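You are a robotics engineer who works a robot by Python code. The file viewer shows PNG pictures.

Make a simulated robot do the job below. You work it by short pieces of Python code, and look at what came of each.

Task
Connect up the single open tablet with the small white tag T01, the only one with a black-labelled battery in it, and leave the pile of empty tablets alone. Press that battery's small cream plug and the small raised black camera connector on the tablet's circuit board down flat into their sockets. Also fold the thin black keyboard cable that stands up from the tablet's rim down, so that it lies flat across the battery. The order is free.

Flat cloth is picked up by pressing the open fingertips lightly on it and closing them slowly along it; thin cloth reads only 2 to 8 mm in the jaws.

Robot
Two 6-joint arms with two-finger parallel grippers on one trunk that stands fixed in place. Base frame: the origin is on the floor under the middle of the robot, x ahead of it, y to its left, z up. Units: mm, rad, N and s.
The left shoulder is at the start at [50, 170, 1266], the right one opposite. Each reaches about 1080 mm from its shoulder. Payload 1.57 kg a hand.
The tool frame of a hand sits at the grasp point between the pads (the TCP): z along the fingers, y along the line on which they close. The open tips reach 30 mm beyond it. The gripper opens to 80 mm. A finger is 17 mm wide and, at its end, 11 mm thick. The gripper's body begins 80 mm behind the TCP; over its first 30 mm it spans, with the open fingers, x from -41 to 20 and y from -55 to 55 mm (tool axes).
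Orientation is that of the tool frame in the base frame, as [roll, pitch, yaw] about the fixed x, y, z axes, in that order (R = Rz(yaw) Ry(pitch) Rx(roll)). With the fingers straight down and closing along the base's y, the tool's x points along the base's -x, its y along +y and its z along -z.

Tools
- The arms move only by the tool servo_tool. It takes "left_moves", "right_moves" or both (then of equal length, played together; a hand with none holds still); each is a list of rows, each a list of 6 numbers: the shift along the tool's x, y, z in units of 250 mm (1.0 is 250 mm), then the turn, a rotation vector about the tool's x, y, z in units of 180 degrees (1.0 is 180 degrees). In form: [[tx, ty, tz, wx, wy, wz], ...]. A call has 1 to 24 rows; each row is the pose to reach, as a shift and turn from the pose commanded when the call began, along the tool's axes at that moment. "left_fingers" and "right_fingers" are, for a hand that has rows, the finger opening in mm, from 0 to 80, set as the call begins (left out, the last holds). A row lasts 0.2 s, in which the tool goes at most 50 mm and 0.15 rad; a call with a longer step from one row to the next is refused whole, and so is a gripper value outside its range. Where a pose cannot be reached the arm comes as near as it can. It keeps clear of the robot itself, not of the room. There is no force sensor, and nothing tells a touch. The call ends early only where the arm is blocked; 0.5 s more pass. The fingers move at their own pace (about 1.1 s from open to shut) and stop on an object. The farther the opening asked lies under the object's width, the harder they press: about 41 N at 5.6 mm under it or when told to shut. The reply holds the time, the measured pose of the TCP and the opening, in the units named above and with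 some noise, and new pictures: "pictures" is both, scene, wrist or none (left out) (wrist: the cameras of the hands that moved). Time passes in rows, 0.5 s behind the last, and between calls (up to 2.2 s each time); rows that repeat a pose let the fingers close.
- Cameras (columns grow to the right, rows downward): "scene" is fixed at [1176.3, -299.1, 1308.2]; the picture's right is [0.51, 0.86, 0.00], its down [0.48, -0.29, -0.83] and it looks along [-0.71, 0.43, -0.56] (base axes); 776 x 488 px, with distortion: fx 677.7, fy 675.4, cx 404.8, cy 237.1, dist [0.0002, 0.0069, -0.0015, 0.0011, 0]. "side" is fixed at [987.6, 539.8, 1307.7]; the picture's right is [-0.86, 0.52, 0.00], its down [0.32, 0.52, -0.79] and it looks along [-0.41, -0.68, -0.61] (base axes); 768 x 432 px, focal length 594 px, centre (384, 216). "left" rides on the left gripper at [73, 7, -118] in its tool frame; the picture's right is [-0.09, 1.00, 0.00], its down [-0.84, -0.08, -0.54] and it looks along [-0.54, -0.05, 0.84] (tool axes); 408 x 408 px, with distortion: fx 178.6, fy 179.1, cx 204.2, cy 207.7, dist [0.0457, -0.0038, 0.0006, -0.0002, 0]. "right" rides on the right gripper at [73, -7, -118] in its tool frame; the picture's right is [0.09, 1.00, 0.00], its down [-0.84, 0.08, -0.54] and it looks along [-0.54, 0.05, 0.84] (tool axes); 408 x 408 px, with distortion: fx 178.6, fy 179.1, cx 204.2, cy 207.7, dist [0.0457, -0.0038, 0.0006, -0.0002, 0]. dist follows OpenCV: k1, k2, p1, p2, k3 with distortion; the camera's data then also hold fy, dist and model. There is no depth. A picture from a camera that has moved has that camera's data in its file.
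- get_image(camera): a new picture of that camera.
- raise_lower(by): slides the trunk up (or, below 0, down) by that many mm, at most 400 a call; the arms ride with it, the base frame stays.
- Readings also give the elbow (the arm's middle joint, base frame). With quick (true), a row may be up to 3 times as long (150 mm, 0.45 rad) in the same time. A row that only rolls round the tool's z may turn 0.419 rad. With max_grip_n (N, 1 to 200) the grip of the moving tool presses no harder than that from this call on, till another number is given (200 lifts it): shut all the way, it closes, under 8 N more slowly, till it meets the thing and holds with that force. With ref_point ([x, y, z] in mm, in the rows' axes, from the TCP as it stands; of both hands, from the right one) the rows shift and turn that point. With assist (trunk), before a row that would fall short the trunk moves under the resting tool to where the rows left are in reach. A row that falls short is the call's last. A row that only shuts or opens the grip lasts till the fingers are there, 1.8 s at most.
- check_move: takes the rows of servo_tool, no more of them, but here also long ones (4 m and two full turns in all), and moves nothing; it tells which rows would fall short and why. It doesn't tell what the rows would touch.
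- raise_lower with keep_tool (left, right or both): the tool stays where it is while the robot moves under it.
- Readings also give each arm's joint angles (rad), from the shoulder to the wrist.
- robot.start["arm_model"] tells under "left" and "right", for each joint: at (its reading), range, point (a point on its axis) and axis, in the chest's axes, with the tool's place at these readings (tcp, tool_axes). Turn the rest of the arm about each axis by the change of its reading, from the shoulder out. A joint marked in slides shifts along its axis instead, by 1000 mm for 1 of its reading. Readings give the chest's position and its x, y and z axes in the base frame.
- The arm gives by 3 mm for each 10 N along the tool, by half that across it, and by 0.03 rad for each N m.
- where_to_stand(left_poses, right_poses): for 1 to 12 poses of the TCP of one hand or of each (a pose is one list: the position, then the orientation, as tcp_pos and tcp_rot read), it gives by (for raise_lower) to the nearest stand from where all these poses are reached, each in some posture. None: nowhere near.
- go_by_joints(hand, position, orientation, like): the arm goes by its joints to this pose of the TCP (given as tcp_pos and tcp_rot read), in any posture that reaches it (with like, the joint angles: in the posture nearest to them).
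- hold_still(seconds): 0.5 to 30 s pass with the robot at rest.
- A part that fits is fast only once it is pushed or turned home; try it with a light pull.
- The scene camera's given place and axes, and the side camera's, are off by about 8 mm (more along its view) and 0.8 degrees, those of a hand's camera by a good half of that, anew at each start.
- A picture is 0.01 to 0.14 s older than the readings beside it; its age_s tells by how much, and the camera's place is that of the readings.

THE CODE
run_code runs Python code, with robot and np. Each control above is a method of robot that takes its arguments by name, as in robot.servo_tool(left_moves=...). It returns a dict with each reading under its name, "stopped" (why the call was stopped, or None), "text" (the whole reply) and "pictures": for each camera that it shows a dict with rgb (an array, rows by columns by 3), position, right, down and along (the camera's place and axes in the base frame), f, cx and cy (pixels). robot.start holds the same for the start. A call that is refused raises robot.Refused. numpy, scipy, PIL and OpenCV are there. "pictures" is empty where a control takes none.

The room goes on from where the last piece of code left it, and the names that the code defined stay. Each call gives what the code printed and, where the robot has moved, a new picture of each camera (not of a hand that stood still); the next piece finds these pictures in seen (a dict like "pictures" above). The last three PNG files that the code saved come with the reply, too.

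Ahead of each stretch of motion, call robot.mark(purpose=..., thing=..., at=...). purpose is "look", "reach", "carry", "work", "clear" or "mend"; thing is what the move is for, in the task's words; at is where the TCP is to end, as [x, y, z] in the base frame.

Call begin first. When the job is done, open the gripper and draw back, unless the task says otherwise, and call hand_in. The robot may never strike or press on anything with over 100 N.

Request:
begin()

```text
The code runs in /workdir/runs/start0.
time: 0.0
left_tcp_pos: [792.7, 169.8, 1044.5]
left_tcp_rot: [-3.14, 0.002, -3.141]
left_gripper_width: 80.0
left_joint angles: [0.0, 0.0, 0.157, 0.185, 0.0, -1.571, 0.0]
left_elbow: [692.5, 172.2, 1264.1]
right_tcp_pos: [596.0, -217.0, 1044.8]
right_tcp_rot: [-3.142, 0.001, -3.141]
right_gripper_width: 80.1
right_joint angles: [0.087, 0.0, 0.066, 0.082, 0.0, -1.571, -0.087]
right_elbow: [496.5, -206.7, 1266.8]
trunk travel left (down, up): [-771.0, 199.0]
chest position: [1.6, -0.2, 1264.1]
chest axes: [[1.0, 0.0004, -0.0007], [-0.0004, 1.0, 0.0001], [0.0007, -0.0001, 1.0]]
at 0 s; pictures: scene, right, left, side
```

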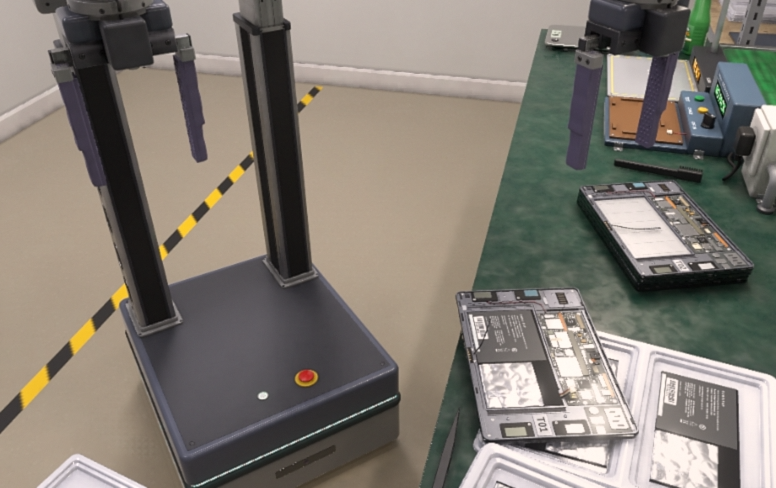

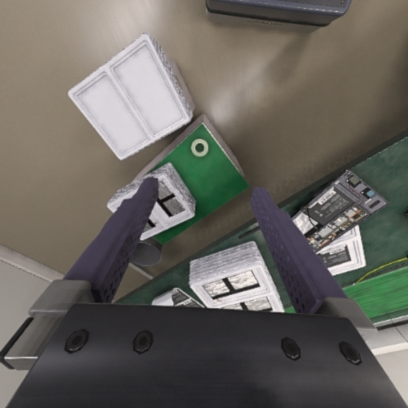

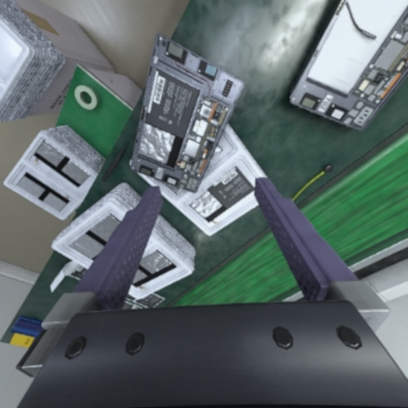

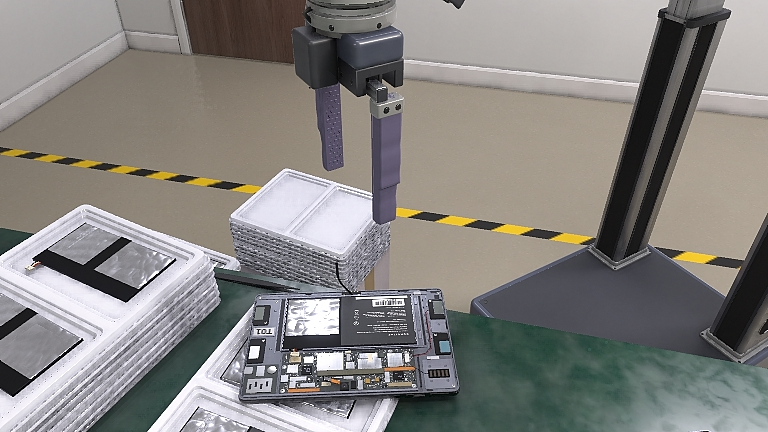

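```python
from PIL import Image
import cv2, json
print(robot.start.keys())
for k,v in robot.start['pictures'].items():
    print(k,{a:(b if a!='rgb' else b.shape) for a,b in v.items()})
print(robot.start['arm_model'])
def crop(p,box,s,name):
    rgb=p['rgb'] if isinstance(p,dict) else p
    im=Image.fromarray(rgb).crop(box)
    im=im.resize((int(im.width*s),int(im.height*s)),Image.BICUBIC)
    im.save(name)
P=robot.start['pictures']
crop(P['side'],(230,250,470,410),5,'a.png')
crop(P['scene'],(440,275,650,455),5,'b.png')
crop(P['left'],(115,25,265,205),6,'c.png')
```

```text
dict_keys(['stopped', 'text', 'time', 'left_tcp_pos', 'left_tcp_rot', 'left_gripper_width', 'left_joint angles', 'left_elbow', 'right_tcp_pos', 'right_tcp_rot', 'right_gripper_width', 'right_joint angles', 'right_elbow', 'trunk travel left (down, up)', 'chest position', 'chest axes', 'pictures', 'arm_model'])
scene {'position': array([1176.3, -299.1, 1308.2]), 'right': array([0.5135, 0.8581, 0.    ]), 'down': array([ 0.4811, -0.2879, -0.8281]), 'along': array([-0.7105,  0.4252, -0.5606]), 'f': 677.7, 'cx': 404.8, 'cy': 237.1, 'fy': 675.4, 'dist': array([ 0.0002,  0.0069, -0.0015,  0.0011,  0.    ]), 'model': 'radial', 'age_s': 0.06, 'rgb': (488, 776, 3)}
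right {'position': array([ 522.6, -224.2, 1162.1]), 'right': array([-0.0933,  0.9957, -0.001 ]), 'down': array([0.8372, 0.079 , 0.5412]), 'along': array([ 0.5389,  0.0496, -0.841 ]), 'f': 178.6, 'cx': 204.2, 'cy': 207.7, 'fy': 179.1, 'dist': array([ 0.0457, -0.0038,  0.0006, -0.0002,  0.    ]), 'model': 'radial', 'age_s': 0.037, 'rgb': (408, 408, 3)}
left {'position': array([ 719.7,  176.4, 1161.8]), 'right': array([ 9.110e-02,  9.959e-01, -2.000e-04]), 'down': array([ 0.8375, -0.0765,  0.541 ]), 'along': array([ 0.5387, -0.0494, -0.8411]), 'f': 178.6, 'cx': 204.2, 'cy': 207.7, 'fy': 179.1, 'dist': array([ 0.0457, -0.0038,  0.0006, -0.0002,  0.    ]), 'model': 'radial', 'age_s': 0.021, 'rgb': (408, 408, 3)}
side {'position': array([ 987.6,  539.8, 1307.7]), 'right': array([-0.8559,  0.5171,  0.    ]), 'down': array([ 0.3151,  0.5215, -0.793 ]), 'along': array([-0.4101, -0.6787, -0.6093]), 'f': 593.5, 'cx': 384.0, 'cy': 216.0, 'age_s': 0.115, 'rgb': (432, 768, 3)}
{'left': {'at': [0.0, 0.0, 0.15725, 0.18535, 0.0, -1.5708, 0.0], 'range': [[-1.8675, 1.8675], [0.0, 0.0], [0.0, 0.24435], [0.0, 0.24435], [-2.86234, 2.86234], [-2.00713, 2.00713], [-3.00197, 3.00197]], 'point': [[49.2, 170.1, -109.3], [49.2, 170.1, 0.7], [486.4, 170.1, 1.0], [691.7, 170.1, 1.1], [691.7, 170.1, 1.1], [791.7, 170.1, 1.2], [791.8, 170.1, -63.8]], 'axis': [[-0.0007, 0.0001, 1.0], [0.0, 0.0, 0.0], [1.0, 0.0, 0.0007], [1.0, 0.0, 0.0007], [-1.0, 0.0, -0.0007], [0.0, -1.0, 0.0], [-0.0006, 0.0, 1.0]], 'slides': [False, False, True, True, False, False, False], 'tcp': [791.9, 170.1, -218.8], 'tool_axes': [[-1.0, 0.0, -0.0006], [0.0, 1.0, 0.0], [0.0006, 0.0, -1.0]]}, 'right': {'at': [0.08639, 0.0, 0.06545, 0.08221, 0.0, -1.57062, -0.08674], 'range': [[-1.8675, 1.8675], [0.0, 0.0], [0.0, 0.24435], [0.0, 0.24435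], [-2.86234, 2.86234], [-2.00713, 2.00713], [-3.00197, 3.00197]], 'point': [[49.2, -169.9, -109.3], [49.2, -169.9, 0.7], [393.4, -199.7, 1.0], [495.2, -208.6, 1.0], [495.2, -208.6, 1.0], [594.8, -217.2, 1.1], [594.8, -217.2, -63.9]], 'axis': [[0.0007, -0.0001, -1.0], [0.0, 0.0, 0.0], [0.9963, -0.0863, 0.0007], [0.9963, -0.0863, 0.0007], [0.9963, -0.0863, 0.0007], [-0.0863, -0.9963, 0.0], [0.0008, 0.0, -1.0]], 'slides': [False, False, True, True, False, False, False], 'tcp': [595.0, -217.2, -218.9], 'tool_axes': [[-1.0, -0.0004, -0.0008], [-0.0004, 1.0, 0.0], [0.0008, 0.0, -1.0]]}}
at 0 s; pictures: a.png, b.png, c.png
```

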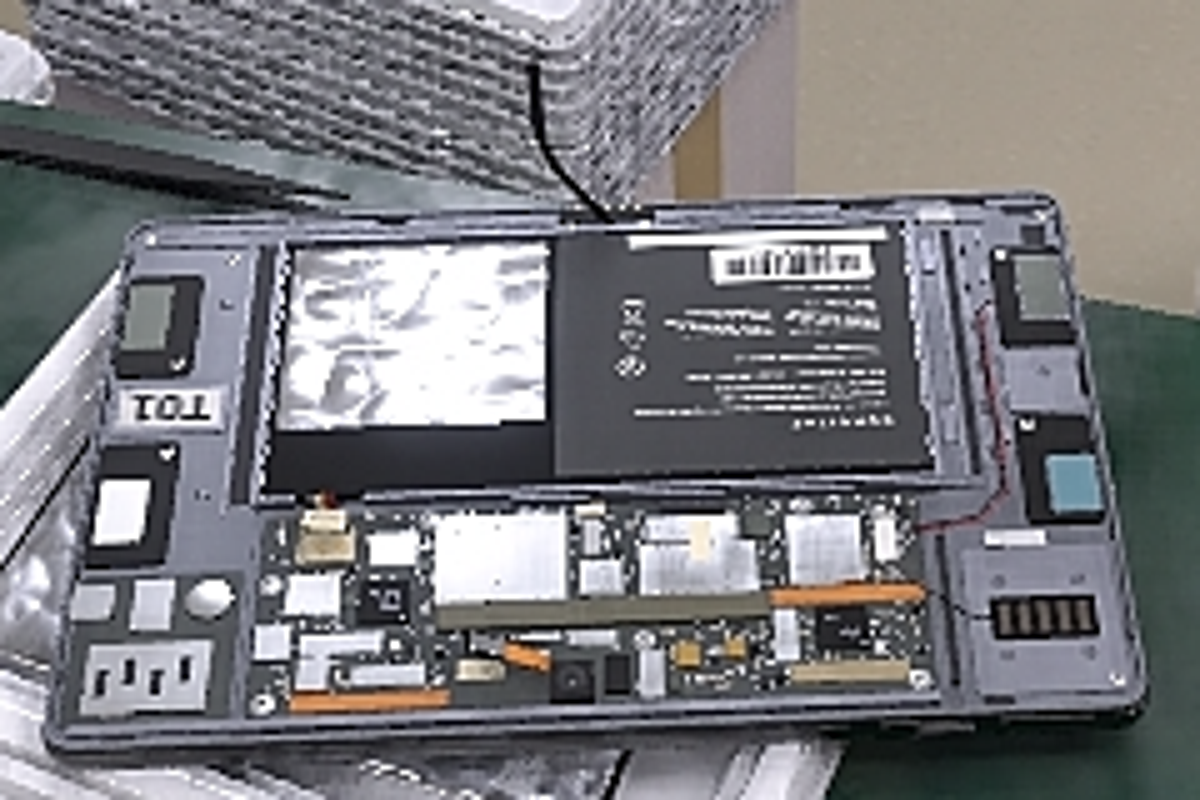

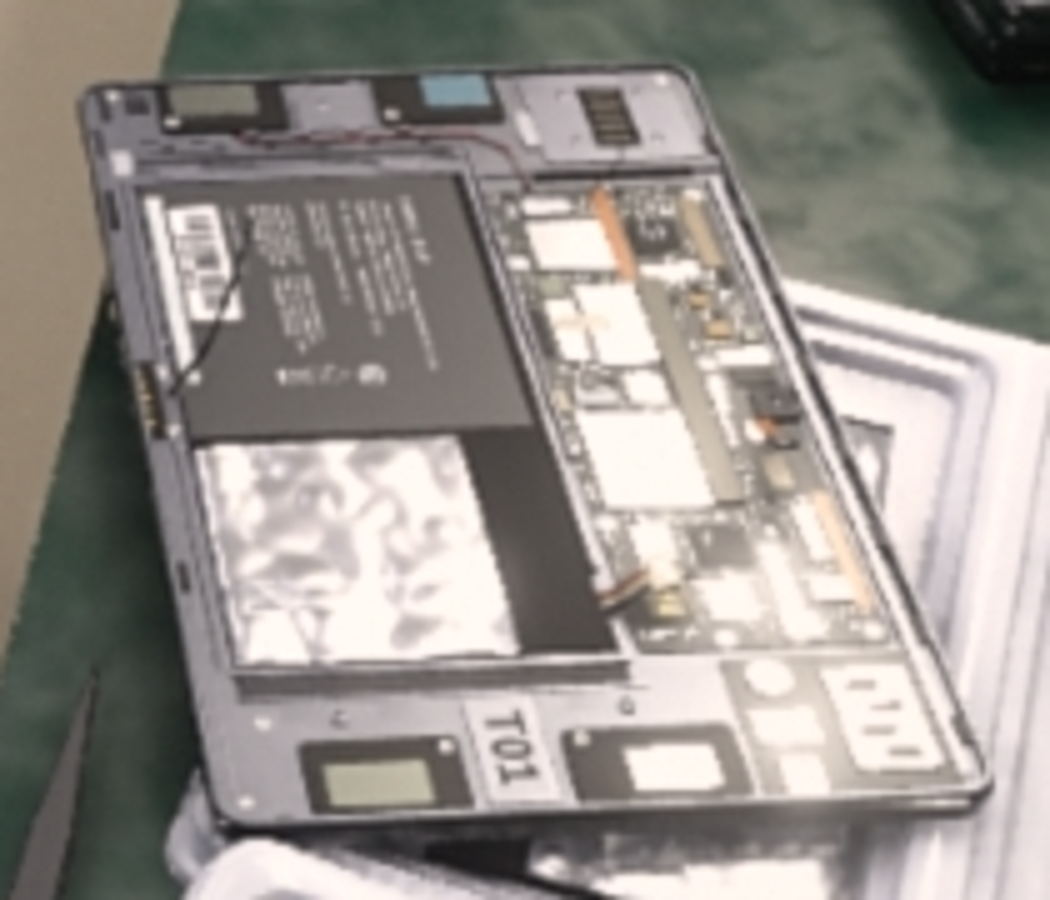

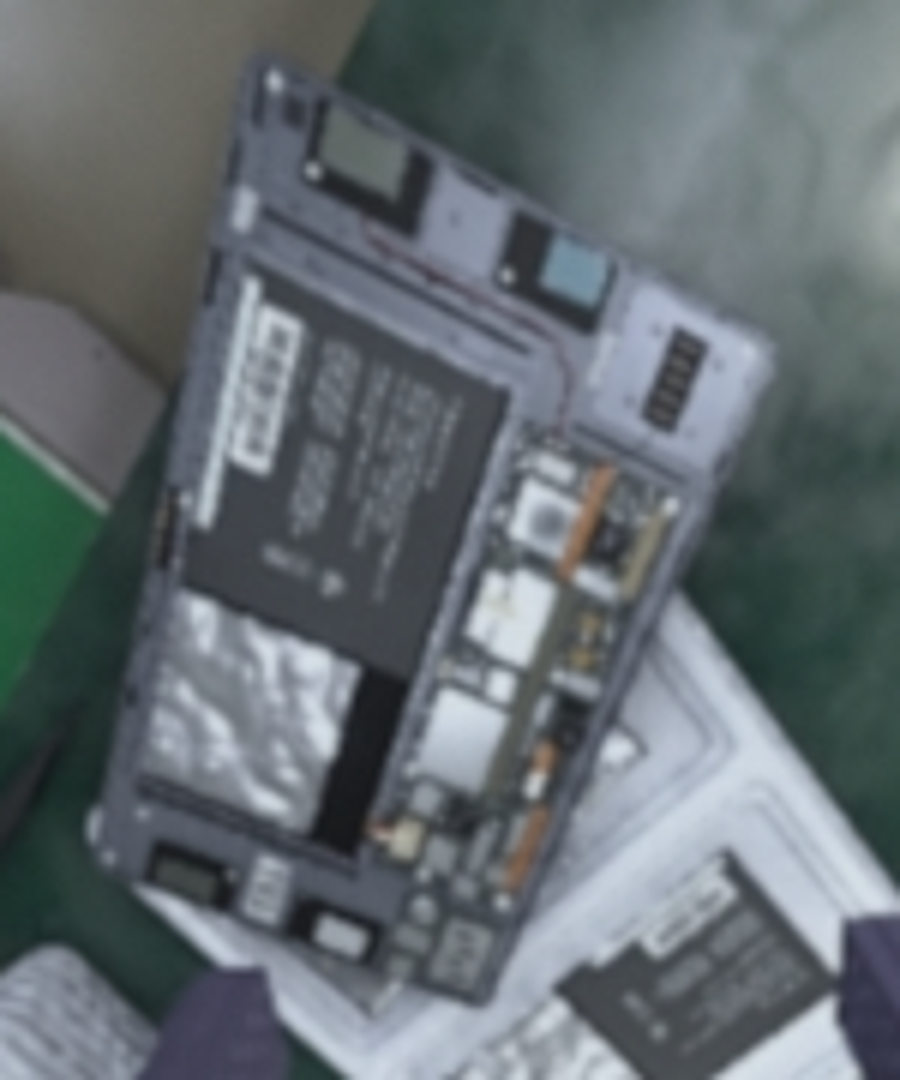

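```python
def grab(cam,n=8):
    ims=[];p=None
    for i in range(n):
        r=robot.get_image(camera=cam)
        p=r['pictures'][cam]; ims.append(p['rgb'].astype(float))
    q=dict(p); q['rgb']=np.clip(np.mean(ims,0)+.5,0,255).astype(np.uint8); q['sd']=np.std(ims,0).mean()
    return q
S0={c:grab(c) for c in ['side','scene','left']}
print({c:S0[c]['sd'] for c in S0})
r=robot.get_image(camera='side'); print(r['text'], r.keys())
crop(S0['side'],(270,335,380,400),11,'a.png')
crop(S0['scene'],(540,340,620,415),13,'b.png')
crop(S0['left'],(160,125,220,185),16,'c.png')
```

```text
{'side': np.float64(0.7000747803894531), 'scene': np.float64(0.6902816095922273), 'left': np.float64(4.041254146777377)}
taken dict_keys(['stopped', 'text', 'taken', 'pictures'])
at 0 s; pictures: a.png, b.png, c.png
```

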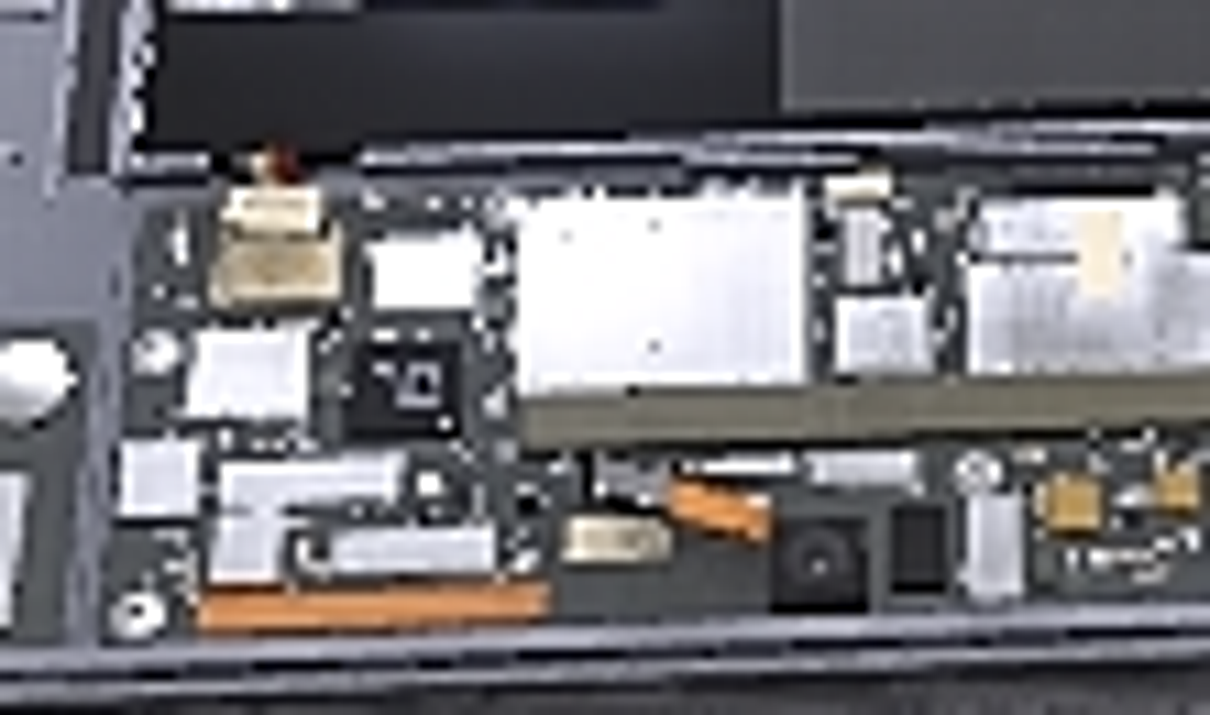

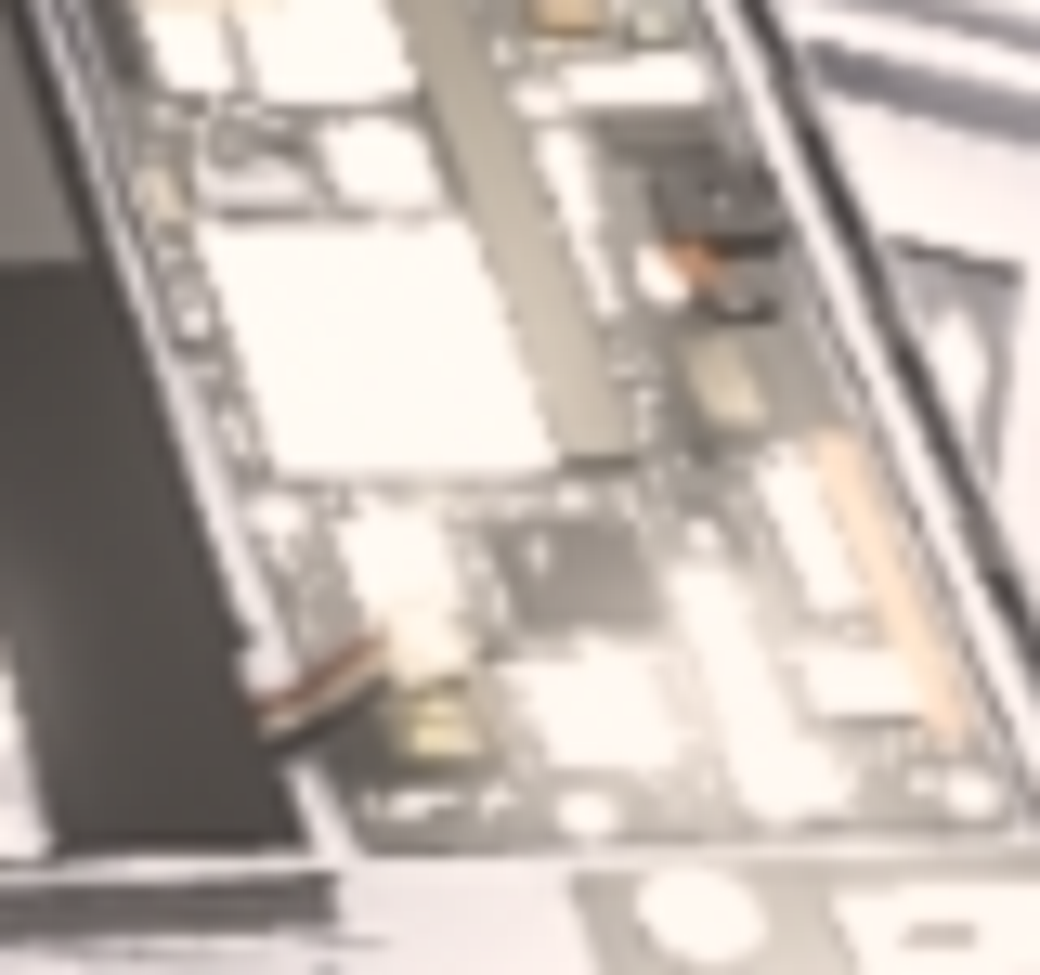

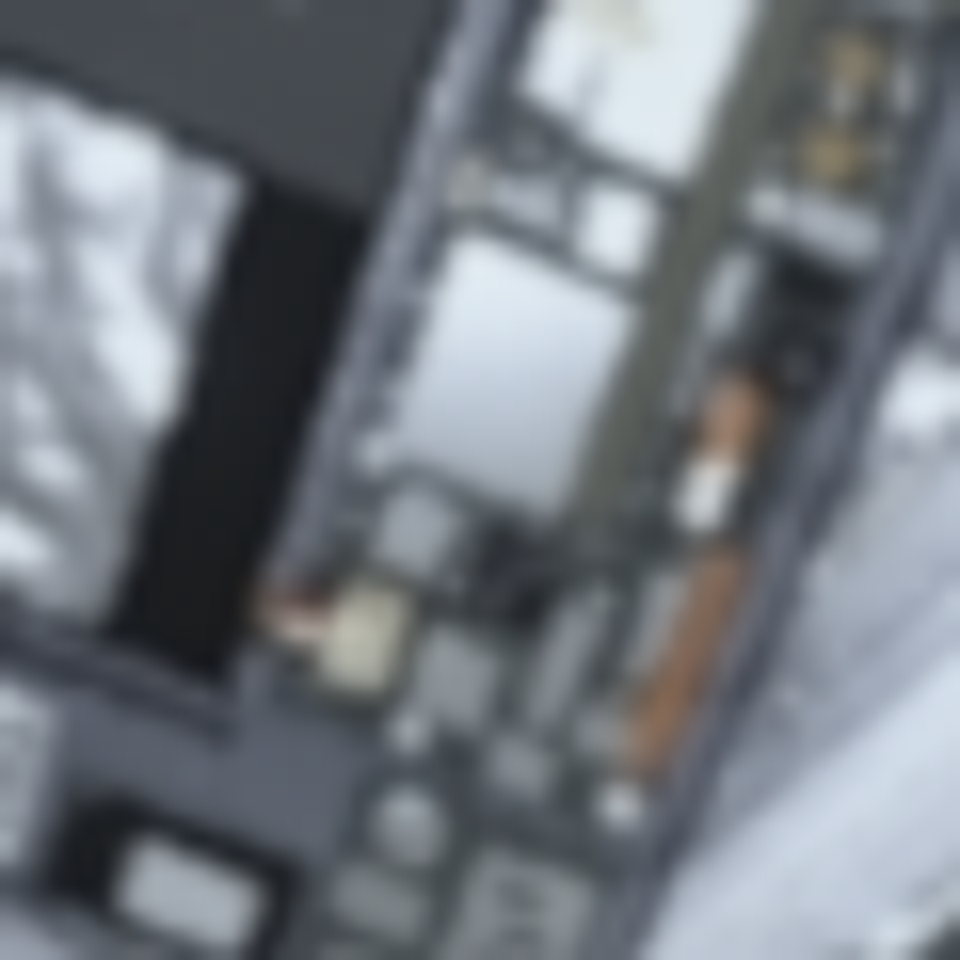

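```python
from scipy.spatial.transform import Rotation as Rot
from scipy.optimize import least_squares
def camRT(p):
    R=np.array([p['right'],p['down'],p['along']],float)
    U,_,Vt=np.linalg.svd(R); R=U@Vt
    return R,np.array(p['position'],float)
def Kd(p):
    return np.array([[p['f'],0,p['cx']],[0,p.get('fy',p['f']),p['cy']],[0,0,1.]]),np.array(p.get('dist',np.zeros(5)),float)
def proj(p,X,RT=None):
    R,C=RT if RT is not None else camRT(p)
    X=np.atleast_2d(np.array(X,float)); Y=(X-C)@R.T
    K,d=Kd(p); x=Y[:,0]/Y[:,2]; y=Y[:,1]/Y[:,2]; r2=x*x+y*y
    f=1+d[0]*r2+d[1]*r2**2+d[4]*r2**3
    xd=x*f+2*d[2]*x*y+d[3]*(r2+2*x*x); yd=y*f+d[2]*(r2+2*y*y)+2*d[3]*x*y
    return np.c_[K[0,0]*xd+K[0,2],K[1,1]*yd+K[1,2]]
def ray(p,uv,RT=None):
    R,C=RT if RT is not None else camRT(p)
    K,d=Kd(p)
    n=cv2.undistortPointsIter(np.array(uv,float).reshape(1,1,2),K,d,None,None,(3,50,1e-9)).ravel()
    v=R.T@np.array([n[0],n[1],1]); return C,v/np.linalg.norm(v)
def tri(rays):
    A=np.zeros((3,3));b=np.zeros(3)
    for C,v in rays:
        M=np.eye(3)-np.outer(v,v);A+=M;b+=M@C
    X=np.linalg.solve(A,b)
    return X,[round(float(np.linalg.norm(np.cross(X-C,v))),1) for C,v in rays]
def un(xy,o,s): return (o[0]+xy[0]/s-.5,o[1]+xy[1]/s-.5)
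sd=lambda *a:un(a,(230,250),5); sc=lambda *a:un(a,(440,275),5); lf=lambda *a:un(a,(115,25),6)
sd2=lambda *a:un(a,(270,335),11); sc2=lambda *a:un(a,(540,340),13); lf2=lambda *a:un(a,(160,125),16)
F={'A':dict(side=sd(151,240),scene=sc(245,803),left=lf(108,856)),
'B':dict(side=sd(1041,215),scene=sc(113,95),left=lf(274,79)),
'C':dict(side=sd(1117,679),scene=sc(662,80),left=lf(748,349)),
'D':dict(side=sd2(138,613),scene=sc2(970,792),left=lf2(620,806)),
'E':dict(side=sd(920,679),scene=sc(692,198),left=lf(670,505)),
'F':dict(side=sd(178,364),scene=sc(447,745),left=lf(231,874)),
'G':dict(side=sd(1001,255),scene=sc(172,122),left=lf(314,171)),
'H':dict(side=sd(1027,424),scene=sc(392,114),left=lf(508,273)),
'I':dict(side=sd2(157,352),scene=sc2(586,813),left=lf2(409,733)),
'J':dict(side=sd2(978,470),scene=sc2(538,100),left=lf2(768,205)),
'lens':dict(side=sd2(820,565),scene=sc2(720,197),left=lf2(797,363)),
'plug':dict(side=sd2(272,208),scene=sc2(425,640),left=lf2(362,635)),
'conn':dict(side=sd2(630,475),scene=sc2(663,275),left=lf2(705,495)),
'csock':dict(side=sd2(617,538),scene=sc2(725,380)),
'psock':dict(side=sd2(277,265),scene=sc2(440,725)),
'ctip':dict(side=sd(534,66),scene=sc(251,222)),
'cbase':dict(side=sd(612,220),scene=sc(172,394)),
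}
for k,o in F.items():
    X,e=tri([ray(S0[c],uv) for c,uv in o.items()]); print(k,X.round(1),e)
```

```text
A [844.4   1.3 770.9] [3.6, 6.3, 3.2]
B [643.9 109.3 766.5] [3.2, 5.8, 3.6]
C [711.6 234.9 767.1] [4.0, 7.8, 5.4]
D [875.  144.5 769.3] [3.8, 8.4, 5.2]
E [748.6 211.4 765.4] [3.3, 7.9, 5.6]
F [854.5  45.  771.8] [3.7, 7.0, 3.8]
G [661.5 115.9 767.1] [2.9, 6.5, 4.3]
H [687.7 165.9 767.7] [3.4, 7.2, 5.1]
I [861.1 116.  769.5] [3.6, 8.2, 5.2]
J [795.8 171.9 767.6] [3.3, 8.0, 5.4]
lens [815.2 174.7 770. ] [3.8, 8.3, 5.1]
plug [844.9 112.  776.7] [3.7, 7.9, 4.9]
conn [827.4 159.6 777.3] [5.1, 11.7, 7.6]
csock [827.9 158.3 766. ] [5.5, 5.5]
psock [844.  110.3 766.6] [4.5, 4.5]
ctip [759.8  57.3 833.7] [4.2, 4.2]
cbase [740.1  55.1 769.4] [3.7, 3.7]
at 0 s; pictures: none, as the robot has not moved
```

```python
def pose(r,h='left'):
    return np.array(r[h+'_tcp_pos'],float),Rot.from_euler('xyz',r[h+'_tcp_rot']).as_matrix()
def overlay(p,pts,box,s,name,RT=None,lines=None):
    im=Image.fromarray(p['rgb']).crop(box); im=np.array(im.resize((int(im.width*s),int(im.height*s)),Image.BICUBIC))
    if pts is not None and len(pts):
        for u in proj(p,pts,RT):
            cv2.circle(im,(int((u[0]+.5-box[0])*s),int((u[1]+.5-box[1])*s)),3,(255,0,0),-1)
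    if lines is not None:
        for L in lines:
            u=proj(p,L,RT); u=((u+.5-np.array(box[:2]))*s).astype(np.int32)
            cv2.polylines(im,[u],False,(0,255,0),1)
    if name: Image.fromarray(im).save(name)
    return im
def tips(T,R,w):
    return np.array([T+R@np.array([x,sg*y,30]) for sg in(-1,1) for x in(-8.5,8.5) for y in (w/2,w/2+11)])
T,R=pose(robot.start); Tr,Rr=pose(robot.start,'right')
overlay(S0['side'],tips(T,R,80),(300,80,420,235),7,'a.png')
a=overlay(S0['scene'],tips(T,R,80),(555,50,685,180),6,None)
b=overlay(S0['scene'],tips(Tr,Rr,80),(80,70,215,200),6,None)
Image.fromarray(np.hstack([a,b])).save('b.png')
overlay(S0['left'],tips(T,R,80),(60,160,360,320),5,'c.png')
```

```text
at 0 s; pictures: a.png, b.png, c.png
```

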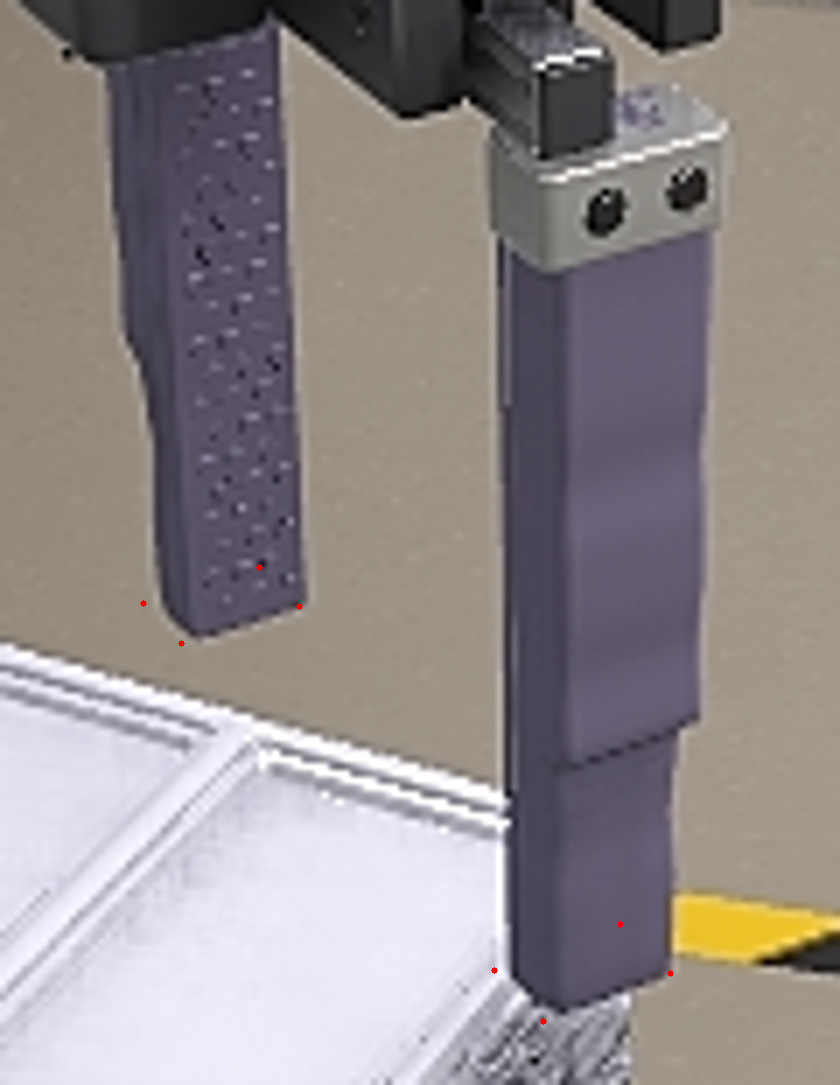

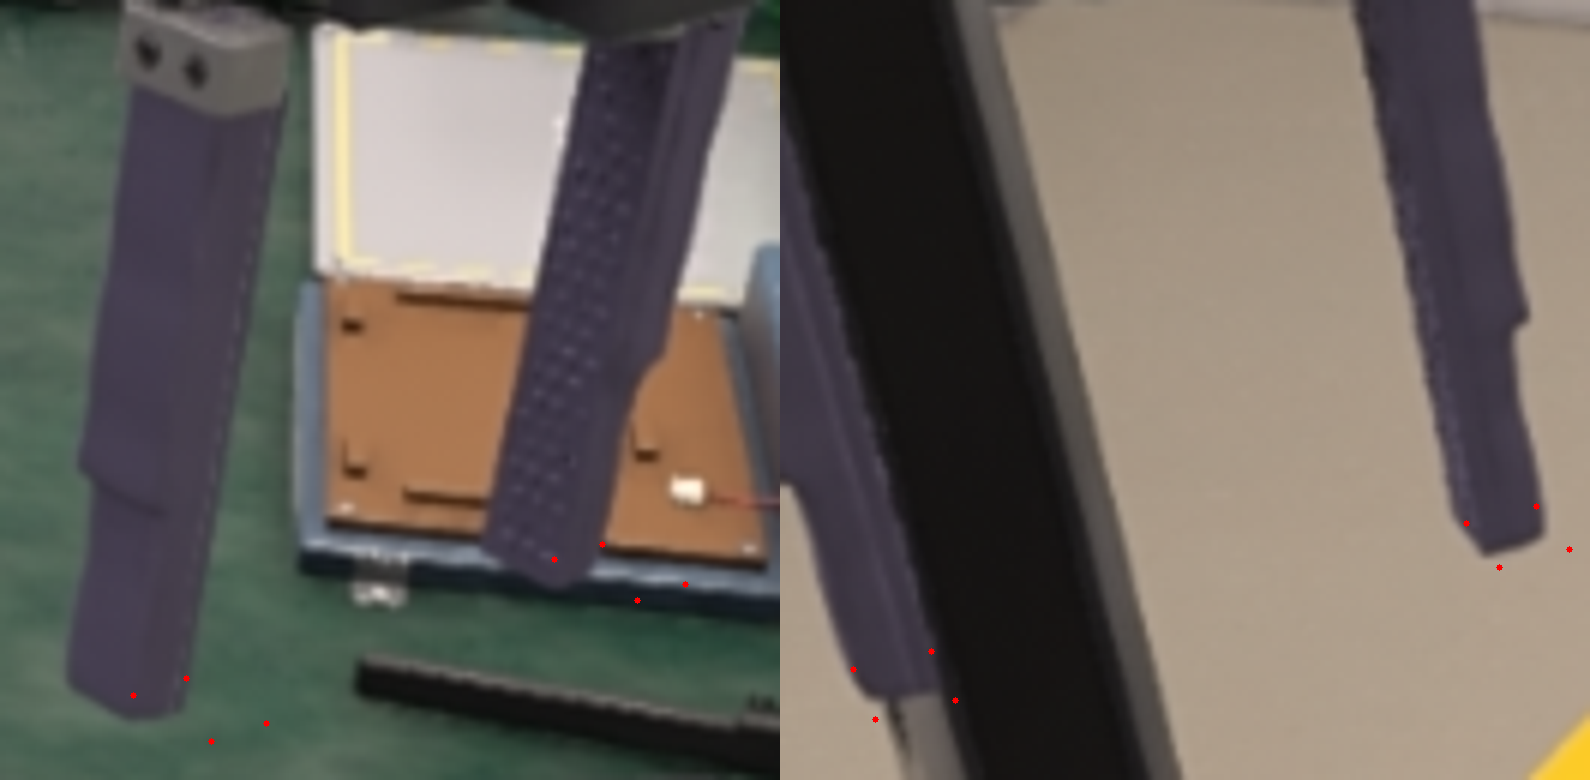

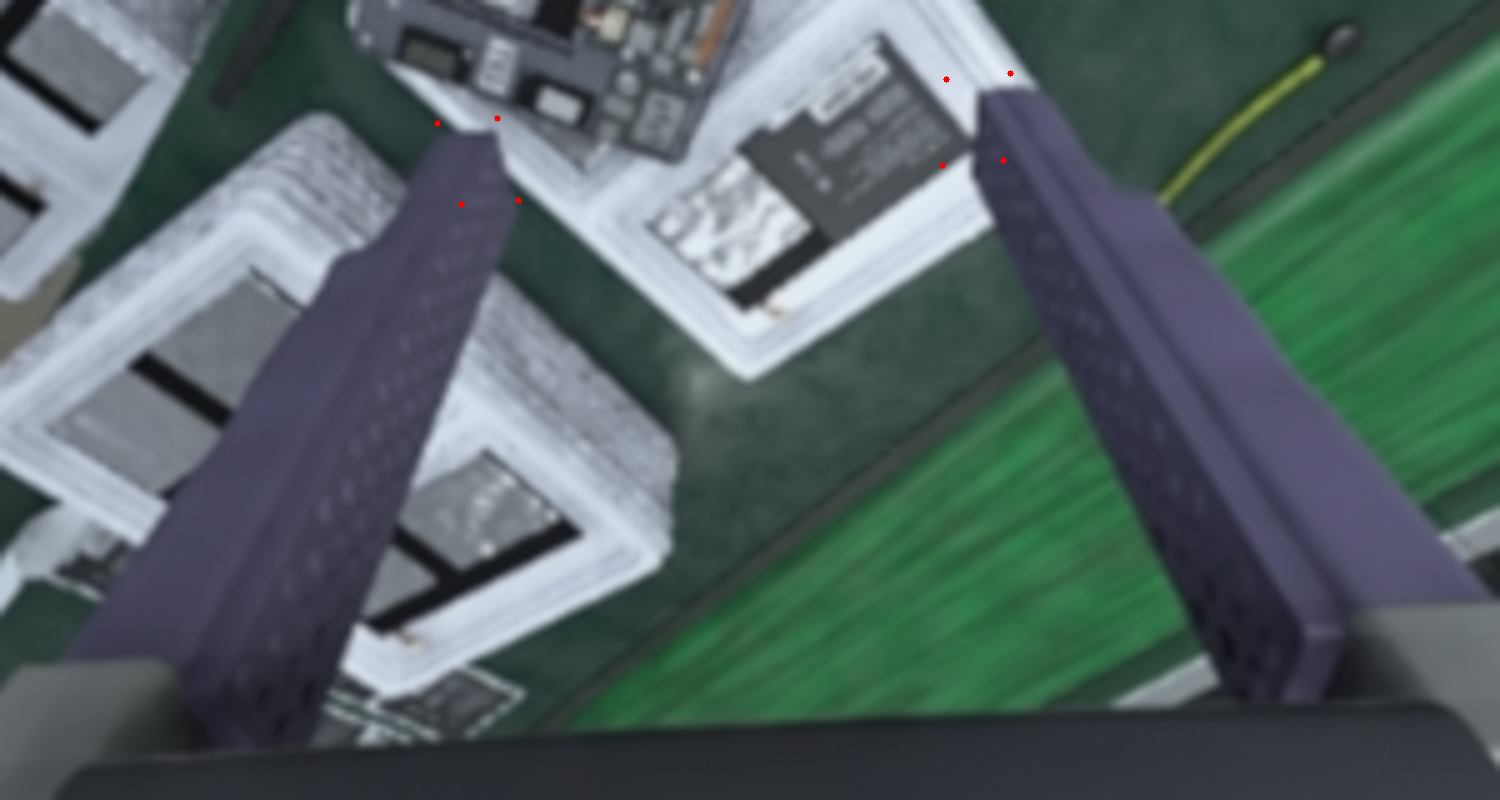

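```python
def rows_to(T0,R0,poses):
    out=[]
    for T1,R1 in poses:
        d=R0.T@(np.array(T1)-T0)/250; w=Rot.from_matrix(R0.T@R1).as_rotvec()/np.pi
        out.append([float(x) for x in np.r_[d,w]])
    return out
for dz in (20,50,100,200):
    r=robot.check_move(left_moves=rows_to(T,R,[(T+[0,0,-dz],R)])); print(dz,r['text'])
print(robot.where_to_stand(left_poses=[[845,112,800,-3.14,0,-3.14],[740,55,800,-3.14,0,-3.14]])['text'])
crop(S0['side'],(130,150,480,432),4,'a.png')
crop(S0['scene'],(420,260,776,488),4,'b.png')
crop(S0['left'],(100,20,300,250),5,'c.png')
```

```text
20 left hand would fall short: row 1 (row 1: the arm can't take that pose from this posture; short by 20.0 mm and 0.0 rad; no clear posture reaches the last pose from here; with assist the robot looks for a place from which the rows are in reach)
50 left hand would fall short: row 1 (row 1: the arm can't take that pose from this posture; short by 50.0 mm and 0.0 rad; the last pose is in reach with the trunk moved by -50.0 mm; with assist the robot looks for a place from which the rows are in reach)
100 left hand would fall short: row 1 (row 1: the arm can't take that pose from this posture; short by 100.0 mm and 0.0 rad; the last pose is in reach with the trunk moved by -100.0 mm; with assist the robot looks for a place from which the rows are in reach)
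200 left hand would fall short: row 1 (row 1: the arm can't take that pose from this posture; short by 200.0 mm and 0.0 rad; the last pose is in reach with the trunk moved by -200.0 mm; with assist the robot looks for a place from which the rows are in reach)
by: None
at 0 s; pictures: scene, side, a.png, b.png, c.png
```

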